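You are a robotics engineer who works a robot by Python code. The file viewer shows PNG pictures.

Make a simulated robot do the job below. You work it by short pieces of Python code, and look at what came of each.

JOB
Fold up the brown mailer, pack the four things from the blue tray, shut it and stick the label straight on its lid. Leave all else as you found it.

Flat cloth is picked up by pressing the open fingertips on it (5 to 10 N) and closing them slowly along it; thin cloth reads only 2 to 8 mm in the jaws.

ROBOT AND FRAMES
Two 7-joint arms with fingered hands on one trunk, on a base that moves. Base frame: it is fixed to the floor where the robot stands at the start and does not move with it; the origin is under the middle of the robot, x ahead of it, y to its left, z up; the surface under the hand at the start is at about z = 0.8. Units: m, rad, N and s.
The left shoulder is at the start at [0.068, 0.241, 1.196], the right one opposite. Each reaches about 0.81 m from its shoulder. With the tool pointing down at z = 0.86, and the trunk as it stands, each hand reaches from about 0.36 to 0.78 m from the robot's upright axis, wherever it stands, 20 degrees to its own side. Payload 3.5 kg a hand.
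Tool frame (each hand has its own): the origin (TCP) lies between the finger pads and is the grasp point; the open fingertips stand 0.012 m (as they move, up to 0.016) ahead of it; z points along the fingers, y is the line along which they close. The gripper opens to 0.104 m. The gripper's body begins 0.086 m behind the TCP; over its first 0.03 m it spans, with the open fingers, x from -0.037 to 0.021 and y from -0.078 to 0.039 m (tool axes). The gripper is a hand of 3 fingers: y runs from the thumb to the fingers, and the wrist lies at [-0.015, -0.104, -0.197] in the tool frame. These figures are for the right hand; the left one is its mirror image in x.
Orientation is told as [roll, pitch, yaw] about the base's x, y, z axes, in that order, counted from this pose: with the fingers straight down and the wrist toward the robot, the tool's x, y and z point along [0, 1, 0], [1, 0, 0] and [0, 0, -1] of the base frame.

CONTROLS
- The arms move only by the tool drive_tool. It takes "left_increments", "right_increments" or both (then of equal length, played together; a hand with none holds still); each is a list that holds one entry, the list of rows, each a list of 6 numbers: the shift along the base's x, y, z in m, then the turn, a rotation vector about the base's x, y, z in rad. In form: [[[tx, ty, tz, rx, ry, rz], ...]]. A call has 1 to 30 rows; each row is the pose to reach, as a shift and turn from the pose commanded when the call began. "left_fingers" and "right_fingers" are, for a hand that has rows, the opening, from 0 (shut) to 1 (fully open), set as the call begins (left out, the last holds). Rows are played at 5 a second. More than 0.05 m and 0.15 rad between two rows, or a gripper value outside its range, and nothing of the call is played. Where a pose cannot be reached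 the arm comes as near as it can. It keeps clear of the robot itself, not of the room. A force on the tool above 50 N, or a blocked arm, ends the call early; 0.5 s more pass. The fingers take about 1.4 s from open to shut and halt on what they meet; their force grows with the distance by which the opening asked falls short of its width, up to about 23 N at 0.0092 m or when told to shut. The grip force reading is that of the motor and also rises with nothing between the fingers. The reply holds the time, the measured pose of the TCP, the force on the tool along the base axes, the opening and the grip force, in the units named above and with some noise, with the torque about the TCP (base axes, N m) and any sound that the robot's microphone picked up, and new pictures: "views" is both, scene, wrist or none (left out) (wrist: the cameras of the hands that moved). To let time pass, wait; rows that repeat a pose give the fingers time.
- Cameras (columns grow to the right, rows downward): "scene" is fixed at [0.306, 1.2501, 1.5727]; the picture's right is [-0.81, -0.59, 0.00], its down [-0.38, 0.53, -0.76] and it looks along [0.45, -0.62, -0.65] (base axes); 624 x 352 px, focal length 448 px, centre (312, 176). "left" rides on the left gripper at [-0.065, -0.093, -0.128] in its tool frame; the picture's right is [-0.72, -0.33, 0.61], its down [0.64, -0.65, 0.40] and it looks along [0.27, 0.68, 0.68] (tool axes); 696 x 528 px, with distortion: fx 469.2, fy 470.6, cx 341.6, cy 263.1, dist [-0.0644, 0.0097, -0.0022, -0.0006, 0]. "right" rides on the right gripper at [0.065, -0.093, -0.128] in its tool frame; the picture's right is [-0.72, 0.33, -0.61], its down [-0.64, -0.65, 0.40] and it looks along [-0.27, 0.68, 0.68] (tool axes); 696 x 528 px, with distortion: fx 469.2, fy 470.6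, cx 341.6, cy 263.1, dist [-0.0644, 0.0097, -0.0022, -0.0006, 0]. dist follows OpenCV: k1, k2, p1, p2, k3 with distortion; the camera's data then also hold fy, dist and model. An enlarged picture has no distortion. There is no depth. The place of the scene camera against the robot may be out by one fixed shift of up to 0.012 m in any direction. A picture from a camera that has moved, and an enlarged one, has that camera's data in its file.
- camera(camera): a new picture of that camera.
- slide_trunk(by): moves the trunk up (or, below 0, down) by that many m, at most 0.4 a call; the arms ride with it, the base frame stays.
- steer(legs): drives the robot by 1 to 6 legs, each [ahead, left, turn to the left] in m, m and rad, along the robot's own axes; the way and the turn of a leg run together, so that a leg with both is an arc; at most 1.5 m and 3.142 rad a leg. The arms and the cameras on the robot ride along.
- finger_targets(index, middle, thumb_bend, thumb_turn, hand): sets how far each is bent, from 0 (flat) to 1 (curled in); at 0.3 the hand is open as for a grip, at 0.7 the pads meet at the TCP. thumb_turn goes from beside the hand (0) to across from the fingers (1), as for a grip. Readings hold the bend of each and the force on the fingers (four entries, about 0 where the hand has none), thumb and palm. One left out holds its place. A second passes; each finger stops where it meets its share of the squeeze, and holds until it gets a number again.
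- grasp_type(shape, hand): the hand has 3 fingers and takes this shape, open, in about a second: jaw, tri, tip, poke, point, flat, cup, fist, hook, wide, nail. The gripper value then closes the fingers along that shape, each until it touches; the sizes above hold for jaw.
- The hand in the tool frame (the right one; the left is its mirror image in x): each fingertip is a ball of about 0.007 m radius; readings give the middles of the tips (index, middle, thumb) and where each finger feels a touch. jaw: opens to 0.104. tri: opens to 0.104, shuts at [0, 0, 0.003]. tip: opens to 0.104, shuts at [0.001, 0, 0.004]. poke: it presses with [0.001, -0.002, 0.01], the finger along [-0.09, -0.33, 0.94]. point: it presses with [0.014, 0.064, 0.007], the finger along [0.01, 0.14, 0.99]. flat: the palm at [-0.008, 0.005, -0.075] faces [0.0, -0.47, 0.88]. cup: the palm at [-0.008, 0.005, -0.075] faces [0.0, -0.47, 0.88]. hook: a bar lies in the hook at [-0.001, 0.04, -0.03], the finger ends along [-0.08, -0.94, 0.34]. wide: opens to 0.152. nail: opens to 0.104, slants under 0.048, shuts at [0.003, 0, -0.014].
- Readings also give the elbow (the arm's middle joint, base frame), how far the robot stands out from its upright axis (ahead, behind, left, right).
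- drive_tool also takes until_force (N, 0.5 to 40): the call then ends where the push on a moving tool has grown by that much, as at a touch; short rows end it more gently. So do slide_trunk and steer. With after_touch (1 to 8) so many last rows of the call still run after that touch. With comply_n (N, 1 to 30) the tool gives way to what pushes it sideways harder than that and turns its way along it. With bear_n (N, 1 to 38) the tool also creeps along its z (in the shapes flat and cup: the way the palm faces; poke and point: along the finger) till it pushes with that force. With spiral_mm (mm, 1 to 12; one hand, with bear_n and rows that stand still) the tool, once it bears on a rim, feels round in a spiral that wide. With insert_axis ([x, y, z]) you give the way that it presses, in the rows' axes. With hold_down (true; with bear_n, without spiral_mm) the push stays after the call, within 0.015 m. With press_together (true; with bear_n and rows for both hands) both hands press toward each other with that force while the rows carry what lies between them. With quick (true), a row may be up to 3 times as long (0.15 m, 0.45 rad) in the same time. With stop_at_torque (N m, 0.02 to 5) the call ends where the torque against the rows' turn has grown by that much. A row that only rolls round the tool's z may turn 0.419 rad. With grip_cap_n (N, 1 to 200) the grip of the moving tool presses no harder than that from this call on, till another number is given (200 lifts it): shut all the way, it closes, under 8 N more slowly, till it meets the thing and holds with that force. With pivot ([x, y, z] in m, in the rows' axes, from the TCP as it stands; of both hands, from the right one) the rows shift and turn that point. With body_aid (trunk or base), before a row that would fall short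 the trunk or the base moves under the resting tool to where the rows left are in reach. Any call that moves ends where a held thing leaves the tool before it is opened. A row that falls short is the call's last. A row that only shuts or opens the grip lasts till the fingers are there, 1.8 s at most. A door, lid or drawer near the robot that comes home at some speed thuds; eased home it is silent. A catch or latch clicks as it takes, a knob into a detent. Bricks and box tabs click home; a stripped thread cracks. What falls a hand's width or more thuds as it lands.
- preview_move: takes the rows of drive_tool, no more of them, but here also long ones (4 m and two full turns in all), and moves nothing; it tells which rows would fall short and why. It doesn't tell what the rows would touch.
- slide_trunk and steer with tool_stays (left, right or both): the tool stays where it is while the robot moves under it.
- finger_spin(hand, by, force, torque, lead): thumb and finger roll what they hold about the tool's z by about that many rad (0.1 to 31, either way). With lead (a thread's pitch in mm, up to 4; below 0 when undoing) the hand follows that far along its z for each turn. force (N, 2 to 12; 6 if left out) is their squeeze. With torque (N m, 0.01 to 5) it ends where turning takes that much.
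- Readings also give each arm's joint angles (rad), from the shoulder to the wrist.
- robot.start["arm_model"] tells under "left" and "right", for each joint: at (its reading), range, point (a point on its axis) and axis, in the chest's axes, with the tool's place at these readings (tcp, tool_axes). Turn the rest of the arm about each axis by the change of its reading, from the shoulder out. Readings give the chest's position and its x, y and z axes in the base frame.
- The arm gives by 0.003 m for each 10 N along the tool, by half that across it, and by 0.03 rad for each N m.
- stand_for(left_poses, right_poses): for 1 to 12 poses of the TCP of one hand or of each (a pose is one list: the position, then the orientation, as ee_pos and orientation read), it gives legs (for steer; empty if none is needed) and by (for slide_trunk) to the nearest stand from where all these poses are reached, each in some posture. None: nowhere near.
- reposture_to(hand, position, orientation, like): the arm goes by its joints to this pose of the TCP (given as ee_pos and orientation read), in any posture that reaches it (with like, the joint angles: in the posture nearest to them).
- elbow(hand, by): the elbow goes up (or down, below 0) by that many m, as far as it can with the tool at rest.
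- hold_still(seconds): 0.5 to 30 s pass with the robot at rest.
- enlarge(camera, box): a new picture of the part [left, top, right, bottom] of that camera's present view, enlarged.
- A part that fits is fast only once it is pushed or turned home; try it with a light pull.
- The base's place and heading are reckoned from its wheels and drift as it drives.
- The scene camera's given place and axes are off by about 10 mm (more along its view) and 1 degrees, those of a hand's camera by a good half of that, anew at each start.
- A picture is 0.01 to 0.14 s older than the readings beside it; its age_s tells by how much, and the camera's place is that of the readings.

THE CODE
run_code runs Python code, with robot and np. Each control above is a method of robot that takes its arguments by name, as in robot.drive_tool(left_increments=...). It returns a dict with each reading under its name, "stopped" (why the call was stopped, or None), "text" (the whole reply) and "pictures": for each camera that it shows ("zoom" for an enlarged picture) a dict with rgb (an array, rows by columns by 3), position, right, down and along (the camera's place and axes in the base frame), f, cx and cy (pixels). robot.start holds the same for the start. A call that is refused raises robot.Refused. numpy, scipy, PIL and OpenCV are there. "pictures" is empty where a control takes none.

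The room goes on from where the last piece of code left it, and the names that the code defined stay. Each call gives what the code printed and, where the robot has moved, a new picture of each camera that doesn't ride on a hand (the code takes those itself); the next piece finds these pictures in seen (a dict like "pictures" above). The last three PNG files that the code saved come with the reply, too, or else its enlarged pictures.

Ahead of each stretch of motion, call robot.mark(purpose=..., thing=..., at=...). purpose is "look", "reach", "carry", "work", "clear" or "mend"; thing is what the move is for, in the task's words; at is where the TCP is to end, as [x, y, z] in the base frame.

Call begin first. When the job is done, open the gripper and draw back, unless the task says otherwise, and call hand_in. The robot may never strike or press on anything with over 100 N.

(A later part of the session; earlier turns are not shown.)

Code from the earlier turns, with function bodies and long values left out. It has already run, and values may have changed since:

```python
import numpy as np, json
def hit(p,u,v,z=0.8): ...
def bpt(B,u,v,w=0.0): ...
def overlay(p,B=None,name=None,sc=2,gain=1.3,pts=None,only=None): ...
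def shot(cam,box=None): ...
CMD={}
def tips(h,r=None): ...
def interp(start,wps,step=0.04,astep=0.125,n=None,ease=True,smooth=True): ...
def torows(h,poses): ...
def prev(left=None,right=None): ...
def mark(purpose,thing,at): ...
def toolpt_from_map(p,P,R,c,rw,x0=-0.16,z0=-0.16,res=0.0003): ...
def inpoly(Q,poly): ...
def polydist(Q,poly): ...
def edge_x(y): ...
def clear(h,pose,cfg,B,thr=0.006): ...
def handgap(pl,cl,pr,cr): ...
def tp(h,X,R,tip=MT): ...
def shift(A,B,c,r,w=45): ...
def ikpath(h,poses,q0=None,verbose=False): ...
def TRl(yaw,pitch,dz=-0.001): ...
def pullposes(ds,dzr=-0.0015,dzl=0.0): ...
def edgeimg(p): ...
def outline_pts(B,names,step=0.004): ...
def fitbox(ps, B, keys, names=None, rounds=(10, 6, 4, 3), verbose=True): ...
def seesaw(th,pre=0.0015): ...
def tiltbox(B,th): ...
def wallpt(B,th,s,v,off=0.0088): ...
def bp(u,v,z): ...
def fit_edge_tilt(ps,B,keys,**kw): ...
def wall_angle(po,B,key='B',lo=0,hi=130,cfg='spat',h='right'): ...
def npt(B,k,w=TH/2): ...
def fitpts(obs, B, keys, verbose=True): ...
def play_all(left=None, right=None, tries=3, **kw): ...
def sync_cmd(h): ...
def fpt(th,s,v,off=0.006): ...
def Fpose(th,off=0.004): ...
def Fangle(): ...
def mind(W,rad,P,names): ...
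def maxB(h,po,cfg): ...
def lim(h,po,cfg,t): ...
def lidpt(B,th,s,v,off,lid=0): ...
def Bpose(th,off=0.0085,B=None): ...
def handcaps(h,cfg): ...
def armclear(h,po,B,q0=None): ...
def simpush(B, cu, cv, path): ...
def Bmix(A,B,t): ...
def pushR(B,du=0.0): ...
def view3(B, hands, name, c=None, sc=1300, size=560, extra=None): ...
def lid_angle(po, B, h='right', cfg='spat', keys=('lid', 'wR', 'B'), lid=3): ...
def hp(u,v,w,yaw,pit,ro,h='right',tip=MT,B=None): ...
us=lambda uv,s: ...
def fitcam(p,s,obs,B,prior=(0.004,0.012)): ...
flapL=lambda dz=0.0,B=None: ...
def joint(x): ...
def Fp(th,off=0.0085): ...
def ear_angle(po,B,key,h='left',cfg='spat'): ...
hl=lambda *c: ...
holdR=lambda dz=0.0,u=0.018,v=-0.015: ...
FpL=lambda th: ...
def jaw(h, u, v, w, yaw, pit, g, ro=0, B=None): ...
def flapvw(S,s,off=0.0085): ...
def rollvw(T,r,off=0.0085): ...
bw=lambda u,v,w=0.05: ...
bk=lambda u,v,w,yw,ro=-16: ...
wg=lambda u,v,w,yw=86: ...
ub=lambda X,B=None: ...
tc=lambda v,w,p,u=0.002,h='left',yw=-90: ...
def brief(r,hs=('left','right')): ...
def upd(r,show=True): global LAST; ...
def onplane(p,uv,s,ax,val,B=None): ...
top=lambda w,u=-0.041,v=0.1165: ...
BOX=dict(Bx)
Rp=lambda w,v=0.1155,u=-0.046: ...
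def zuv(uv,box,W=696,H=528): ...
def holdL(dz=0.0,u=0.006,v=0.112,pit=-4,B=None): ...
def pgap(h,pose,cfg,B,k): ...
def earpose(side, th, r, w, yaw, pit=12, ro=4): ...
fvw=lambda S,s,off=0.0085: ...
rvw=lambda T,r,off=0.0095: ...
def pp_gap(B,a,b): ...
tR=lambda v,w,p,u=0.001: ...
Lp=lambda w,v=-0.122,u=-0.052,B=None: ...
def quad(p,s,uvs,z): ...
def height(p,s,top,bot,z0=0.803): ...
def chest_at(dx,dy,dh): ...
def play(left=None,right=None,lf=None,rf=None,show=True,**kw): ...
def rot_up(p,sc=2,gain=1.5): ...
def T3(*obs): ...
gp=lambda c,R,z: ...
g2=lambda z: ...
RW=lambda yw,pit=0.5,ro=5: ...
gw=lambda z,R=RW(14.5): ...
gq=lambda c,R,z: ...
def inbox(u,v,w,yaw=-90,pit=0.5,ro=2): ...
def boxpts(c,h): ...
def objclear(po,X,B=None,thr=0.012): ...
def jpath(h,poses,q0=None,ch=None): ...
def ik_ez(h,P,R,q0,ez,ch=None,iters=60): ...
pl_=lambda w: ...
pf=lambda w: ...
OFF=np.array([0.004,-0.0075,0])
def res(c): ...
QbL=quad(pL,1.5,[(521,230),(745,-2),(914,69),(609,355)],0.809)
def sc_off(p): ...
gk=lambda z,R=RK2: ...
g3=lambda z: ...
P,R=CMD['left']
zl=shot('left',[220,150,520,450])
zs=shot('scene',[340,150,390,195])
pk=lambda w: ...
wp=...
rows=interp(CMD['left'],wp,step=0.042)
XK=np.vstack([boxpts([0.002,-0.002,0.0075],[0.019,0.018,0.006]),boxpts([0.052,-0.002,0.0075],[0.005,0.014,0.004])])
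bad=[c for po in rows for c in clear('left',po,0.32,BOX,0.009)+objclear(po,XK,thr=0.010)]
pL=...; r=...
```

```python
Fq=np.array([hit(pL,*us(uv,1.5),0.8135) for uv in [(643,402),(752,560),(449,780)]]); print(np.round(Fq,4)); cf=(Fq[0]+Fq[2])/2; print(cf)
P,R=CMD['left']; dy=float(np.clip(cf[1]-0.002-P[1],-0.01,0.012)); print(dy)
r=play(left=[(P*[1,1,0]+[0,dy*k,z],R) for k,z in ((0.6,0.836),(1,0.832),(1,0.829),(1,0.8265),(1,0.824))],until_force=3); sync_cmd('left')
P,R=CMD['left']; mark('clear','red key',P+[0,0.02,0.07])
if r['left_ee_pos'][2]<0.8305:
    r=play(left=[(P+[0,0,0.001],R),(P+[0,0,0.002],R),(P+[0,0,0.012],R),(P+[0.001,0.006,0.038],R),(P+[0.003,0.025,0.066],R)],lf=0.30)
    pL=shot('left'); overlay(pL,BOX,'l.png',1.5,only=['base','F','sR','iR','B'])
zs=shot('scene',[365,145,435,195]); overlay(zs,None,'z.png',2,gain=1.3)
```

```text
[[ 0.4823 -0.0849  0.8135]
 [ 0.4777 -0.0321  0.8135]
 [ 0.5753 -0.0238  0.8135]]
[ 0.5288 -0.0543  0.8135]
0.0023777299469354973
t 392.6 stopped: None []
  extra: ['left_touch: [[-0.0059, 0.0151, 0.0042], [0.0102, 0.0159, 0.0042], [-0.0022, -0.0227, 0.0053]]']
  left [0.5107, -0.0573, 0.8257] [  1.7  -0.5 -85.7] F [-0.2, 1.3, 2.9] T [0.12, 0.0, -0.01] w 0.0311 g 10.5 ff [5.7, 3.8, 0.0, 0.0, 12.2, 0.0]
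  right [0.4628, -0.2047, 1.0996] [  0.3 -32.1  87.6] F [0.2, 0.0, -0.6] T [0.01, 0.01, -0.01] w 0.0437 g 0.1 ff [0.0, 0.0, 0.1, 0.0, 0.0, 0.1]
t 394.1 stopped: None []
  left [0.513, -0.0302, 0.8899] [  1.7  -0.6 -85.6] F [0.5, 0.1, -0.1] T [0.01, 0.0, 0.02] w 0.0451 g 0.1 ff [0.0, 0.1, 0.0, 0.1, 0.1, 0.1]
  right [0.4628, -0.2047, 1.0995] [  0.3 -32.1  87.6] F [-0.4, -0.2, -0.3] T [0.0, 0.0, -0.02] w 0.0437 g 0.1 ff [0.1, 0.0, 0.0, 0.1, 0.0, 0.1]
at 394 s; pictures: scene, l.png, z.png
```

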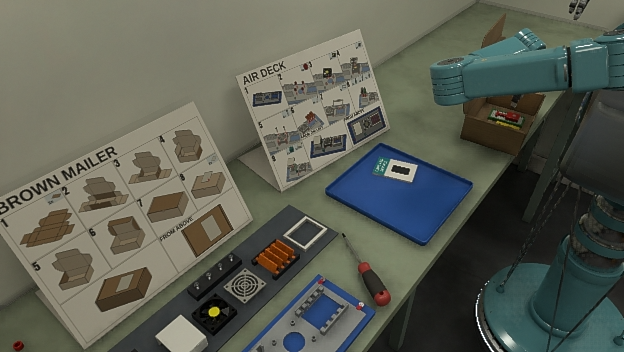

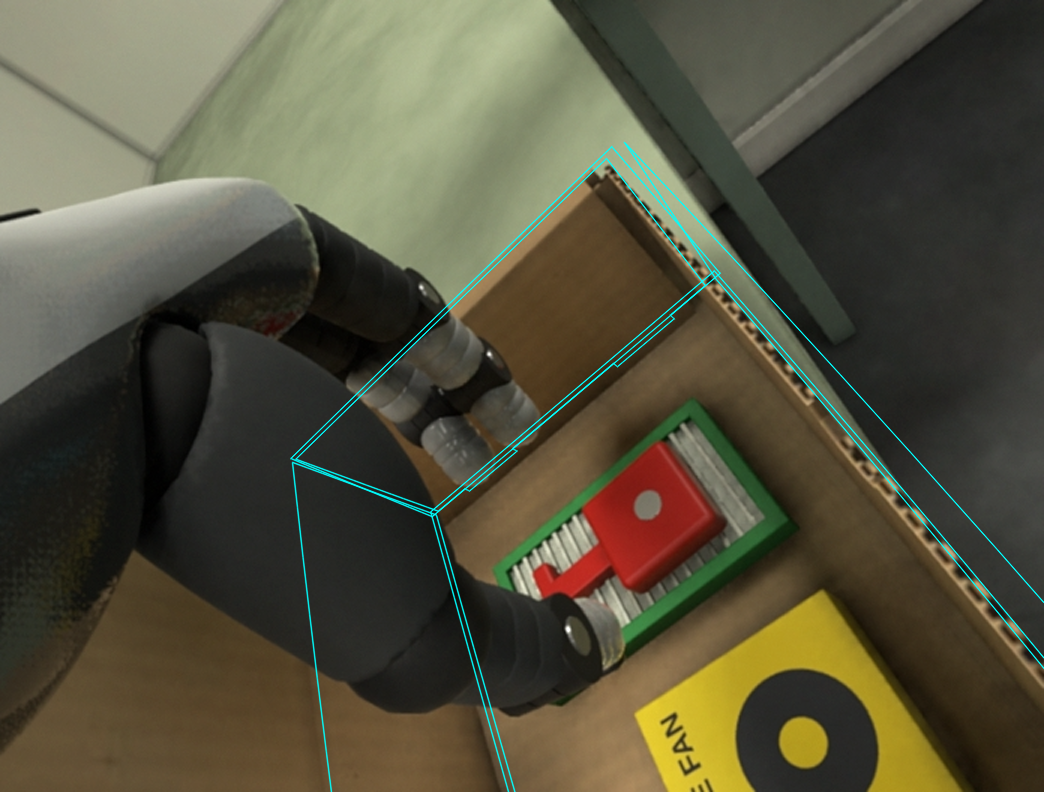

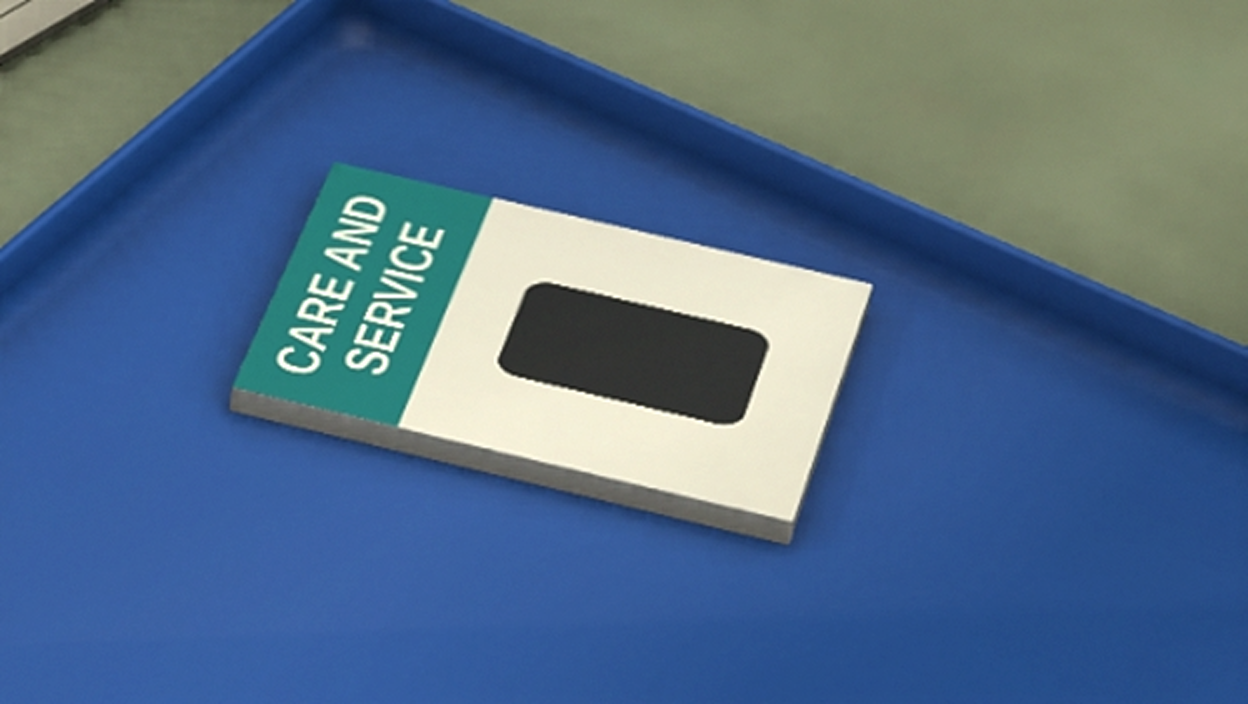

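```python
Qb=quad(sc_off(zs),2,[(334,162),(873,284),(793,522),(231,388)],0.8085); print(np.round(Qb,4),np.round(QbL.mean(0),4))
print('floor',np.round([hit(sc_off(zs),*us(uv,2),0.8033) for uv in [(790,545),(229,410)]],4))
Rim=np.array([hit(sc_off(zs),*us(uv,2),0.815) for uv in [(500,28),(900,197),(1240,348)]]); print('right rim',np.round(Rim,4))
cB=(Qb.mean(0)+[0,0.0005,0]); RB=RW(15,0.4,6)
gb=lambda z,R=RB:(np.array([cB[0],cB[1],z])-(R@[-0.003,0,0.003])*[1,1,0],R)
wp=[inbox(-0.004,0.09,0.110,-88,13),(np.array([0.545,0.20,0.902]),RW(-84,9,2)),(np.array([0.60,0.285,0.882]),RW(-58,-9,3)),(np.array([0.655,0.35,0.862]),RW(-15,-7,5)),gb(0.842),gb(0.828)]
rows=interp(CMD['left'],wp,step=0.042); print(len(rows)); jpath('left',rows[1::2]+[gb(0.81)]); print([c for po in rows for c in clear('left',po,1.15,BOX,0.010)])
```

```text
c [0.6839 0.3698 0.8085] sides [0.1061, 0.0745, 0.1064, 0.0744] dirs [-164.5, 105.4, 15.4, -74.8]
[[0.7449 0.348  0.8085]
 [0.6426 0.3197 0.8085]
 [0.6228 0.3915 0.8085]
 [0.7254 0.4198 0.8085]] [0.6839 0.3741 0.809 ]
floor [[0.6225 0.3919 0.8033]
 [0.7252 0.42   0.8033]]
right rim [[0.7366 0.2979 0.815 ]
 [0.6477 0.3002 0.815 ]
 [0.5757 0.304  0.815 ]]
24
[0.515 0.026 0.905] [ 1.21  0.84 -1.5   2.36  0.78 -0.9   0.48] 0.0 0.15 elbow [0.57 0.43 1.09] d 0.274
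[0.521 0.1   0.911] [ 1.15  1.21 -1.51  2.48  0.83 -0.61  0.3 ] 0.0 0.03 elbow [0.51 0.52 1.13] d 0.243
[0.538 0.178 0.905] [ 1.2   1.5  -1.58  2.46  1.22 -0.46 -0.16] 0.0 0.05 elbow [0.46 0.57 1.17] d 0.249
[0.558 0.227 0.897] [ 1.19  1.6  -1.57  2.42  1.29 -0.51 -0.19] 0.0 0.09 elbow [0.43 0.58 1.19] d 0.258
[0.582 0.262 0.889] [ 1.2   1.61 -1.54  2.39  1.17 -0.65  0.05] 0.0 0.12 elbow [0.43 0.58 1.19] d 0.267
[0.603 0.289 0.881] [ 1.2   1.59 -1.51  2.35  1.07 -0.79  0.26] 0.0 0.17 elbow [0.44 0.58 1.19] d 0.278
[0.621 0.312 0.875] [ 1.18  1.62 -1.52  2.32  0.94 -0.79  0.51] 0.0 0.19 elbow [0.43 0.58 1.19] d 0.285
[0.638 0.332 0.869] [ 1.16  1.62 -1.52  2.29  0.81 -0.83  0.77] 0.0 0.22 elbow [0.43 0.58 1.19] d 0.292
[0.653 0.348 0.863] [ 1.15  1.6  -1.52  2.26  0.71 -0.91  1.03] 0.0 0.25 elbow [0.43 0.58 1.19] d 0.299
[0.667 0.361 0.858] [ 1.13  1.56 -1.53  2.24  0.59 -1.02  1.29] 0.0 0.27 elbow [0.44 0.58 1.18] d 0.304
[0.68  0.371 0.851] [ 1.11  1.5  -1.52  2.22  0.5  -1.17  1.53] 0.0 0.3 elbow [0.46 0.57 1.17] d 0.311
[0.683 0.373 0.828] [ 1.05  1.43 -1.54  2.17  0.41 -1.24  1.7 ] 0.0 0.34 elbow [0.47 0.56 1.15] d 0.322
[0.683 0.373 0.81 ] [ 1.01  1.39 -1.55  2.13  0.37 -1.22  1.73] 0.0 0.39 elbow [0.47 0.56 1.15] d 0.332
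['wL/middle0+ 8']
at 394 s; pictures: none, as the robot has not moved
```

```python
wp=[inbox(-0.004,0.09,0.110,-88,13),(np.array([0.543,0.205,0.902]),RW(-85,9,2)),(np.array([0.592,0.30,0.882]),RW(-66,-8,3)),(np.array([0.655,0.358,0.862]),RW(-18,-7,5)),gb(0.842),gb(0.826)]
rows=interp(CMD['left'],wp,step=0.042); bad=[c for po in rows for c in clear('left',po,1.15,BOX,0.010)]; print(len(rows),ikpath('left',rows),bad)
if not bad:
    mark('reach','booklet',gb(0.811)[0])
    r=play(left=rows,lf=0.80,grip_cap_n=200); print(r['left_joint angles'],r['left_elbow'],r['left_bend'],r['left_fingertips']); print(np.round(tips('left'),4))
    pL=shot('left'); overlay(pL,None,'l.png',1.5,pts=list(Qb))
    zs=shot('scene',[365,140,435,190]); overlay(zs,None,'z.png',2,pts=[t*[1,1,0]+[0,0,z]-OFF for t in tips('left') for z in (t[2],0.8085)])
```

```text
24 ('err 0.0000 margin 0.03 elbow z 1.086', array([ 0.99,  1.42, -1.48,  2.17,  0.41, -1.25,  1.69])) []
t 399.4 stopped: None []
  left [0.6831, 0.3736, 0.8256] [ 6.2 -0.2 14.8] F [0.4, -0.4, -0.2] T [0.01, -0.02, 0.01] w 0.1184 g 0.0 ff [0.1, 0.0, 0.0, 0.0, 0.0, 0.1]
  right [0.4628, -0.2047, 1.0994] [  0.3 -32.1  87.6] F [-0.1, 0.2, -0.1] T [0.0, 0.01, -0.01] w 0.0437 g 0.0 ff [0.0, 0.1, 0.0, 0.0, 0.1, 0.0]
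[1.229, 1.424, -1.731, 2.166, 0.421, -1.229, 1.719] [0.4717, 0.5579, 1.1605] [0.24, 0.26, 0.0, 1.0] [[-0.0059, 0.0653, -0.0015], [0.0113, 0.0678, -0.0006], [0.0004, -0.0681, -0.0038]]
[[0.7478 0.3845 0.8267]
 [0.7458 0.4018 0.8276]
 [0.6173 0.3561 0.8292]]
at 399 s; pictures: scene, l.png, z.png
```

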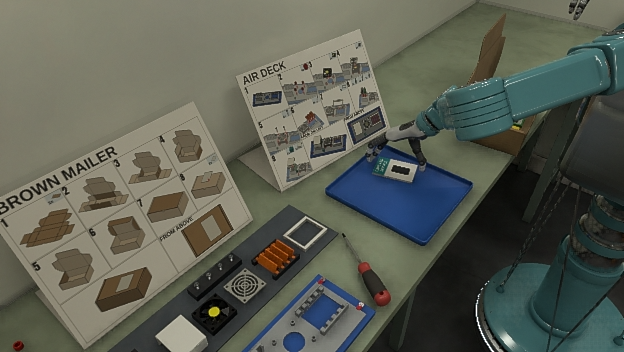

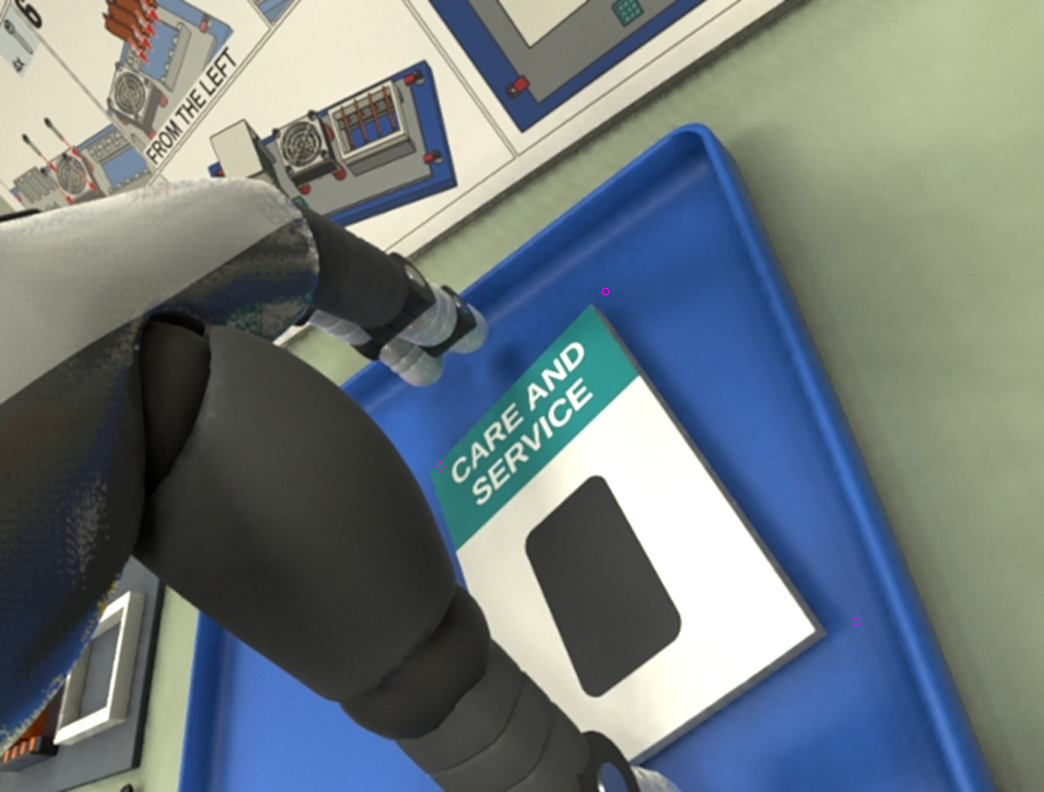

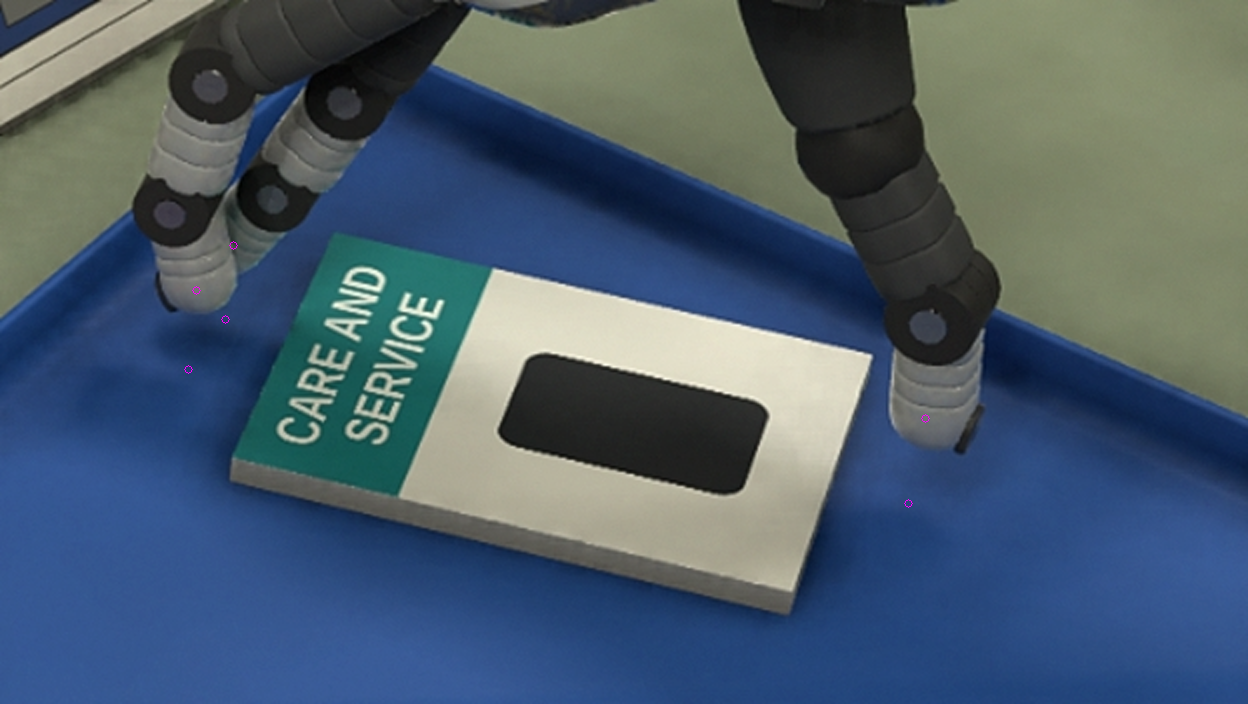

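```python
QbL=np.array([hit(pL,*us(uv,1.5),0.8085) for uv in [(592,305),(817,629)]]); print(np.round(QbL,4),np.round(Qb[:2],4))
cB=np.array([0.6835,0.3738]); RB=RW(18,0.6,2.5)
gb=lambda z,R=None:(np.array([cB[0],cB[1],z])-((RB if R is None else R)@[-0.003,-0.0005,0.003])*[1,1,0],RB if R is None else R)
r=play(left=[gb(0.821,RW(16.5,0.6,4)),gb(0.816),gb(0.8137)],grip_cap_n=4,show=False)
mark('work','booklet',gb(0.811)[0])
r=upd(robot.finger_targets(index=0.325,thumb_bend=0.325,hand='left')); print(r['left_bend'],r['left_fingertips']); print(np.round(tips('left'),4))
zs=shot('scene',[365,140,435,190]); overlay(zs,None,'z.png',2)
```

```text
[[0.7438 0.3533 0.8085]
 [0.6436 0.3269 0.8085]] [[0.7449 0.348  0.8085]
 [0.6426 0.3197 0.8085]]
t 401.4 stopped: None [('left_mean force', [-0.07, -0.23, 0.52]), ('right_mean force', [-0.09, 0.1, -0.37])]
  extra: ['left_touch: [[-0.0055, 0.0528, 0.0032], -, [0.0002, -0.0516, 0.0045]]']
  left [0.6828, 0.3765, 0.814] [ 2.5 -0.1 17.8] F [0.7, 0.0, 1.4] T [0.0, 0.05, 0.04] w 0.1022 g 0.9 ff [0.9, 0.0, 0.0, 0.1, 1.4, 0.0]
  right [0.4627, -0.2048, 1.0996] [  0.3 -32.1  87.6] F [-0.7, -0.1, -0.4] T [0.01, -0.01, 0.02] w 0.0437 g 0.2 ff [0.0, 0.1, 0.0, 0.0, 0.0, 0.1]
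[0.31, 0.26, 0.38, 0.97] [[-0.0065, 0.0591, 0.003], [0.0113, 0.0678, -0.0006], [-0.0003, -0.0576, 0.0006]]
[[0.741  0.3885 0.8108]
 [0.7439 0.408  0.8152]
 [0.628  0.3586 0.8133]]
at 401 s; pictures: scene, z.png
```

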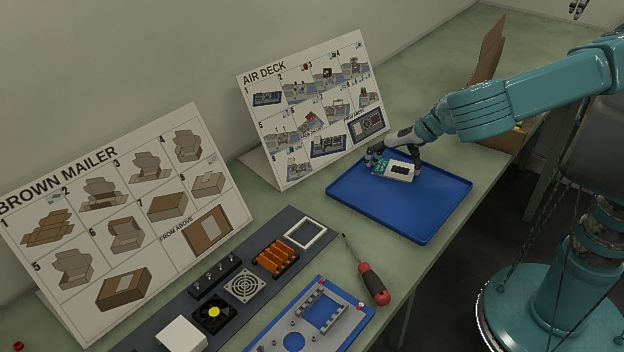

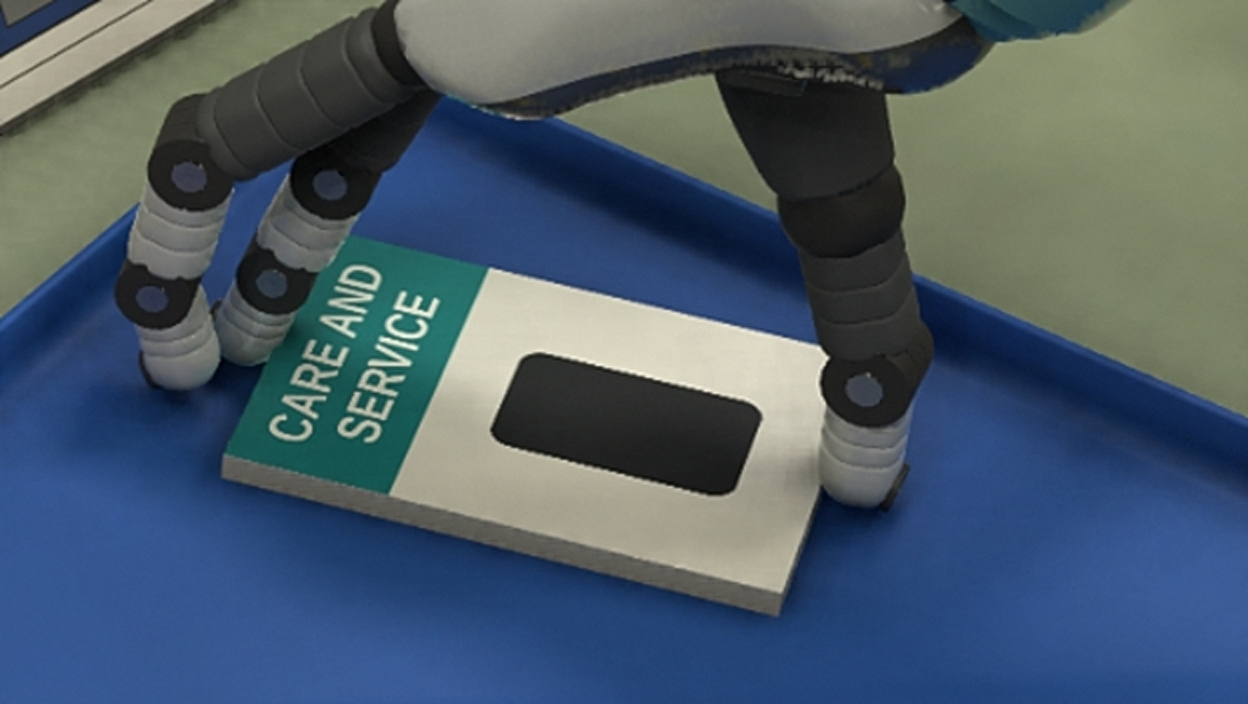

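```python
RB=RW(18,1.9,2.5); P=CMD['left'][0]+[0,0,-0.0016]
r=play(left=[(P,RB)]*6,bear_n=12); print(r['left_bend'],r['left_fingertips']); print(np.round(tips('left'),4)); print(sync_cmd('left'))
zs=shot('scene',[365,140,435,190]); overlay(zs,None,'z.png',2)
za=shot('scene',[405,160,425,180]); overlay(za,None,'a.png',1.5,gain=1.6)
```

```text
t 402.5 stopped: stopped in row 3 (left hand): the held thing left the tool; the commanded pose is now the measured one [('left_mean force', [0.68, 0.99, 10.79]), ('right_mean force', [-0.86, 0.05, -0.08])]
  extra: ['left_touch: [[-0.0057, 0.054, 0.0057], -, [-0.0007, -0.0597, 0.0056]]', 'stopped in row 3 (left hand): the held thing left the tool; the commanded pose is now the measured one']
  left [0.6855, 0.3767, 0.8136] [ 2.3 -0.9 17.9] F [0.4, -0.4, 2.1] T [-0.01, 0.04, -0.03] w 0.1035 g 1.7 ff [1.2, 0.0, 0.0, 0.1, 2.1, 0.0]
  right [0.4626, -0.2048, 1.0996] [  0.3 -32.1  87.6] F [-0.7, -0.1, 0.1] T [-0.04, -0.01, -0.01] w 0.0437 g 0.0 ff [0.0, 0.0, 0.1, 0.1, 0.0, 0.0]
[0.31, 0.26, 0.28, 0.97] [[-0.0063, 0.0583, 0.0032], [0.0113, 0.0678, -0.0006], [0.0009, -0.0601, 0.0003]]
[[0.7429 0.3888 0.811 ]
 [0.7465 0.4083 0.8157]
 [0.628  0.3591 0.8124]]
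[-0.0011 -0.0004 -0.0021]
at 402 s; pictures: scene, z.png, a.png
```

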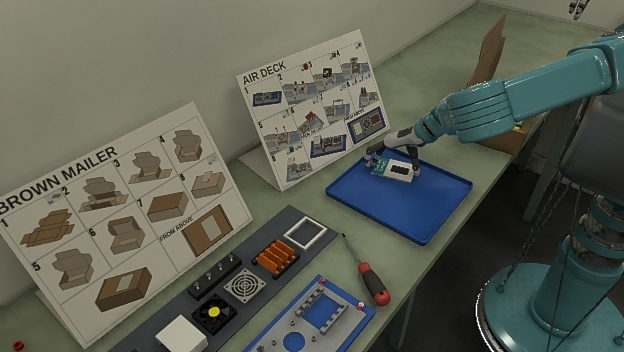

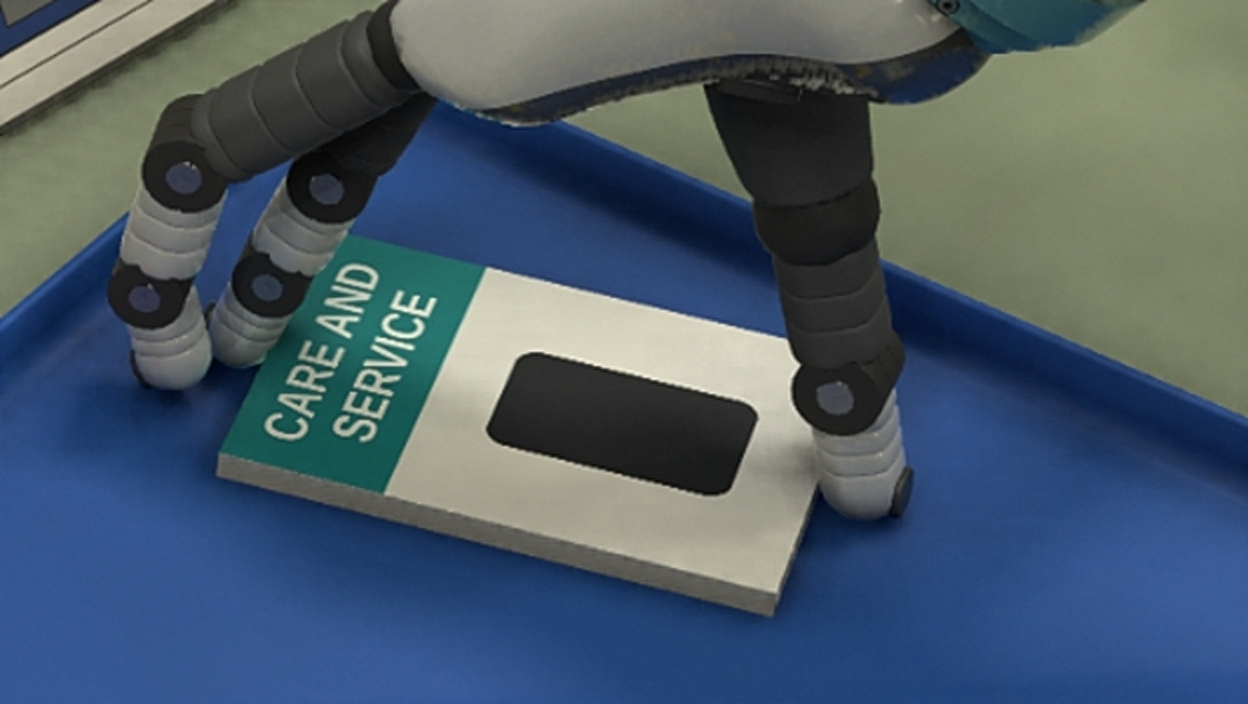

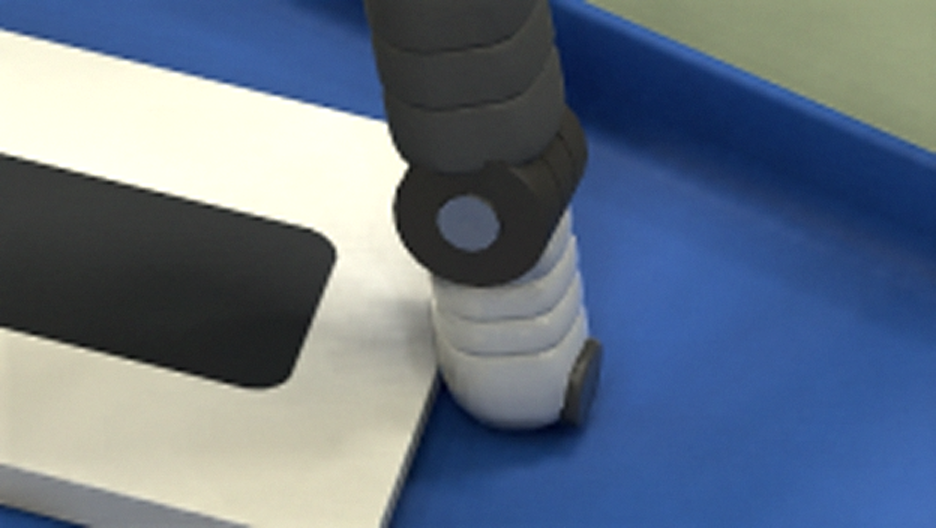

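```python
P,R=CMD['left']; print(P)
RB=RW(18,1.6,2.5); P=np.array([0.6845,0.3765,0.8100])
r=play(left=[(P,RB)]*2,grip_cap_n=12); print(r['left_bend'],r['left_fingertips'])
r=upd(robot.finger_targets(index=0.335,thumb_bend=0.335,hand='left')); print(r['left_bend'],r['left_fingertips']); print(np.round(tips('left'),4))
zs=shot('scene',[365,140,435,190]); overlay(zs,None,'z.png',2)
za=shot('scene',[405,160,425,180]); overlay(za,None,'a.png',1.5,gain=1.6)
```

```text
[0.6844 0.3763 0.8115]
t 403.4 stopped: None []
  extra: ['left_touch: [[-0.0067, 0.0517, 0.0037], -, [-0.0003, -0.0586, 0.0049]]']
  left [0.6859, 0.3771, 0.8135] [ 2.4 -1.4 17.9] F [0.2, 0.1, 5.3] T [-0.12, 0.26, -0.02] w 0.1019 g 5.2 ff [3.0, 0.1, 0.1, 0.0, 6.6, 0.0]
  right [0.4626, -0.2048, 1.0996] [  0.2 -32.1  87.6] F [0.1, -0.4, 0.7] T [0.0, -0.04, -0.01] w 0.0437 g 0.1 ff [0.0, 0.0, 0.0, 0.0, 0.1, 0.0]
[0.33, 0.26, 0.25, 0.97] [[-0.0067, 0.056, 0.0038], [0.0113, 0.0678, -0.0006], [0.0001, -0.0616, 0.001]]
t 404.7 stopped: None [('left_mean force', [-0.37, 0.86, 4.96]), ('right_mean force', [-0.07, -0.05, 0.09])]
  extra: ['left_touch: [[-0.0067, 0.052, 0.0041], -, [-0.0002, -0.059, 0.0054]]']
  left [0.6854, 0.3768, 0.8133] [ 2.4 -1.3 17.9] F [-0.5, 0.3, 5.5] T [-0.09, 0.24, -0.05] w 0.102 g 4.9 ff [2.6, 0.0, 0.1, 0.1, 6.8, 0.1]
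  right [0.4625, -0.2049, 1.0996] [  0.2 -32.1  87.6] F [-0.1, 0.3, 0.0] T [0.01, -0.02, 0.0] w 0.0437 g 0.0 ff [0.0, 0.0, 0.0, 0.0, 0.0, 0.1]
[0.33, 0.26, 0.35, 0.97] [[-0.0077, 0.0568, 0.0028], [0.0113, 0.0678, -0.0006], [0.0001, -0.0596, 0.0006]]
[[0.7418 0.387  0.8115]
 [0.7464 0.4083 0.8159]
 [0.6287 0.3586 0.8113]]
at 405 s; pictures: scene, z.png, a.png
```

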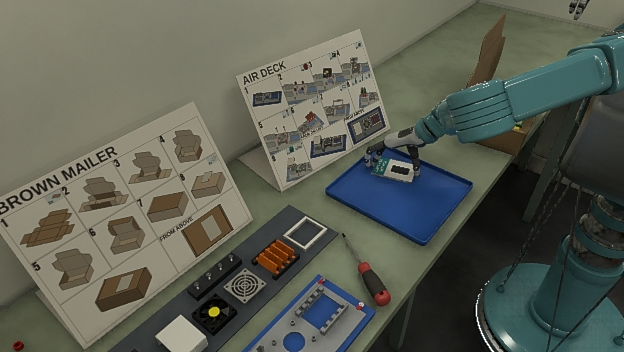

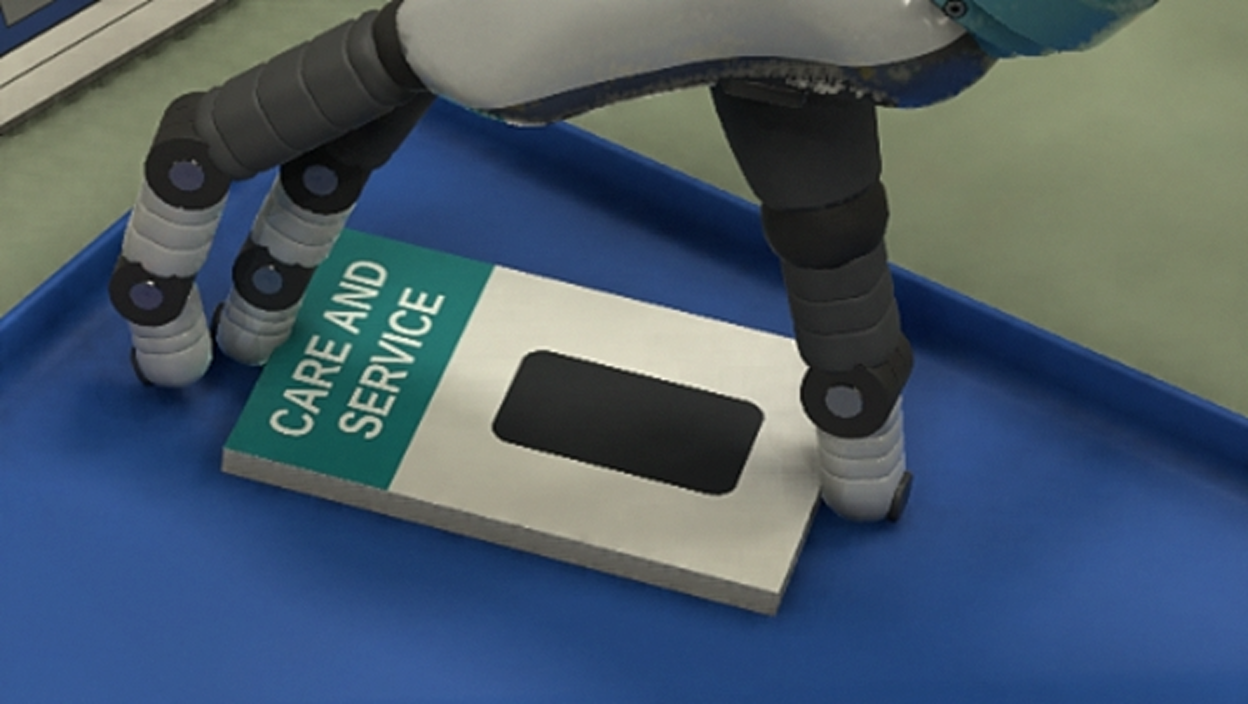

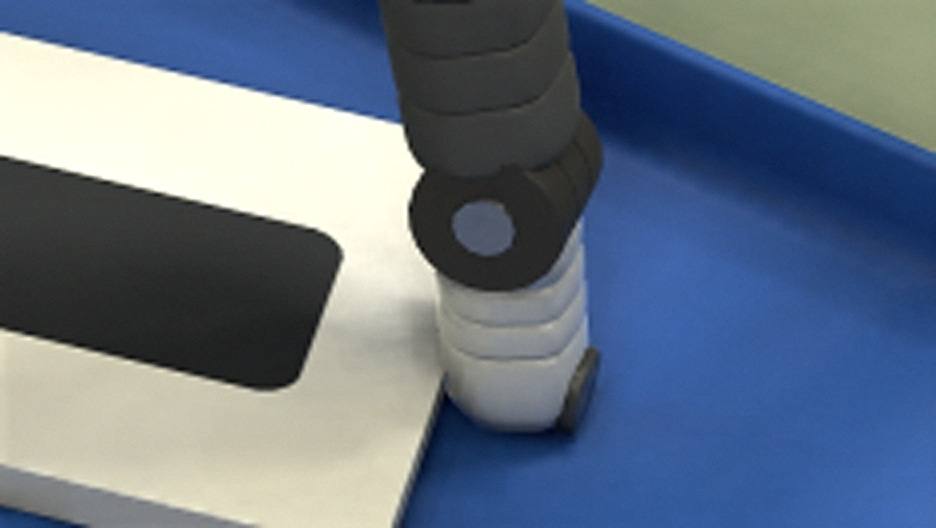

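```python
P,R=CMD['left']; R2=RW(18,1.2,2.5); mark('carry','booklet',bpt(BOX,-0.01,0.02,0.035))
r=play(left=[(P+[0.0005,0,dz],R2) for dz in (0.002,0.004,0.006,0.008,0.010)],grip_cap_n=6); print(r['left_bend'],r['left_fingertips']); print(np.round(tips('left'),4))
zs=shot('scene',[365,140,435,190]); overlay(zs,None,'z.png',2)
pL=shot('left'); overlay(pL,None,'l.png',1.5)
```

```text
t 406.5 stopped: None []
  extra: ['left_touch: [[-0.0058, 0.053, 0.003], -, [-0.0019, -0.0493, 0.0042]]']
  left [0.6856, 0.3772, 0.8205] [ 2.4 -1.3 17.8] F [-0.1, -0.4, 0.0] T [0.0, -0.02, 0.01] w 0.0996 g 1.9 ff [2.0, 0.0, 0.0, 0.0, 2.0, 0.0]
  right [0.4628, -0.2048, 1.0996] [  0.3 -32.1  87.6] F [0.4, -0.1, 0.1] T [-0.03, -0.02, 0.0] w 0.0437 g 0.1 ff [0.0, 0.1, 0.1, 0.1, 0.0, 0.1]
[0.31, 0.26, 0.33, 0.97] [[-0.0058, 0.0591, 0.0027], [0.0113, 0.0678, -0.0006], [-0.0011, -0.0556, 0.0023]]
[[0.7437 0.3898 0.8189]
 [0.7467 0.4086 0.8231]
 [0.633  0.3593 0.8169]]
at 406 s; pictures: scene, z.png, l.png
```

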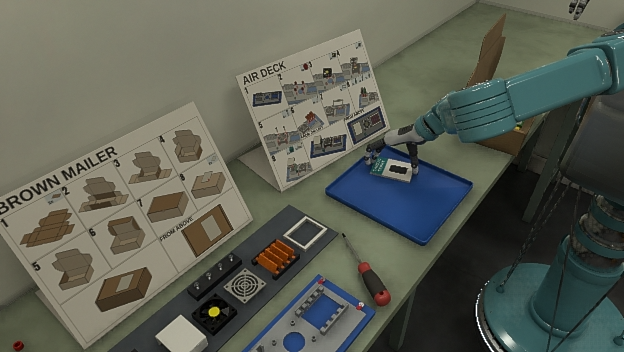

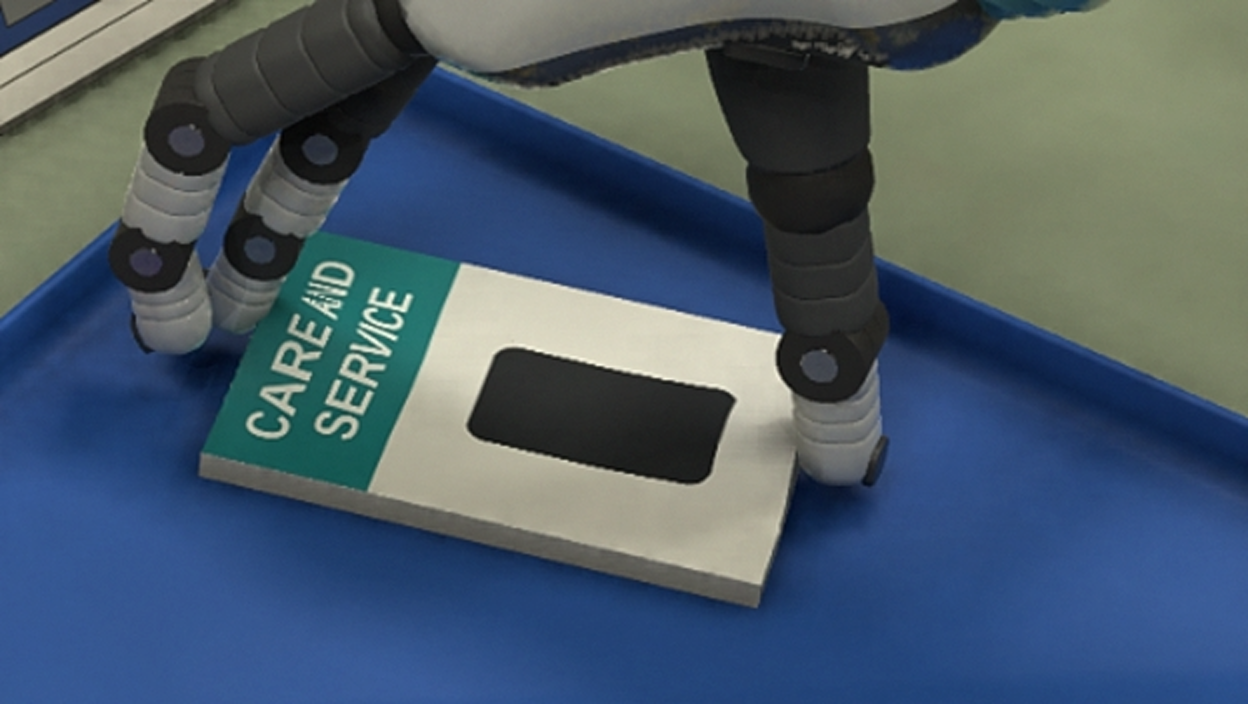

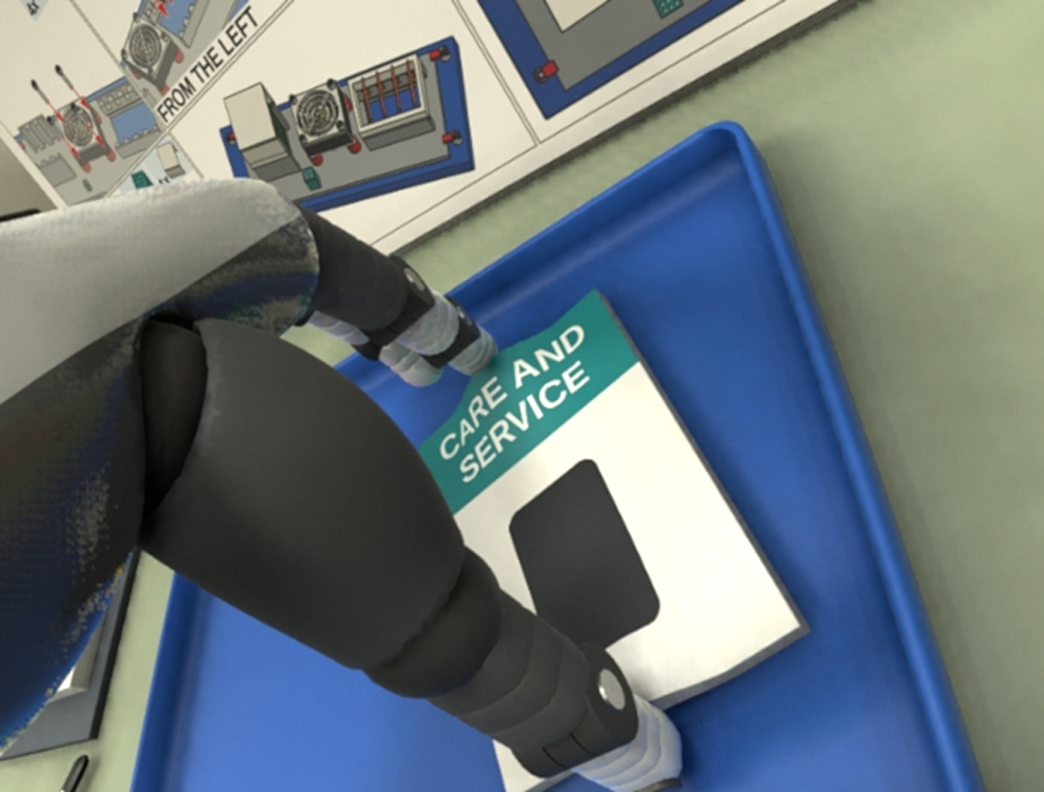

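```python
r=upd(robot.hold_still(seconds=1.0)); print(r['left_bend'],r['left_fingertips'])
zs=shot('scene',[365,140,435,190]); overlay(zs,None,'z.png',2)
zl=shot('left',[250,170,430,330]); overlay(zl,None,'l.png',1.5,gain=1.2)
zl2=shot('left',[340,340,580,528]); overlay(zl2,None,'a.png',1.5,gain=1.0)
```

```text
t 407.5 stopped: None [('left_mean force', [0.16, 0.01, 0.63]), ('right_mean force', [-0.12, -0.02, 0.13])]
  extra: ['left_touch: [[-0.0062, 0.0547, 0.0022], -, [-0.0029, -0.0476, 0.0046]]']
  left [0.6858, 0.377, 0.8207] [ 2.4 -1.3 17.8] F [0.2, -0.7, 0.9] T [0.02, 0.0, -0.03] w 0.0988 g 2.4 ff [3.0, 0.0, 0.0, 0.0, 2.8, 0.1]
  right [0.4628, -0.2048, 1.0996] [  0.3 -32.1  87.6] F [0.0, 1.0, 0.4] T [0.01, 0.01, -0.01] w 0.0437 g 0.0 ff [0.1, 0.0, 0.0, 0.0, 0.0, 0.1]
[0.31, 0.26, 0.34, 0.97] [[-0.006, 0.0589, 0.0019], [0.0113, 0.0678, -0.0006], [-0.0014, -0.0547, 0.0031]]
at 407 s; pictures: scene, z.png, l.png, a.png
```

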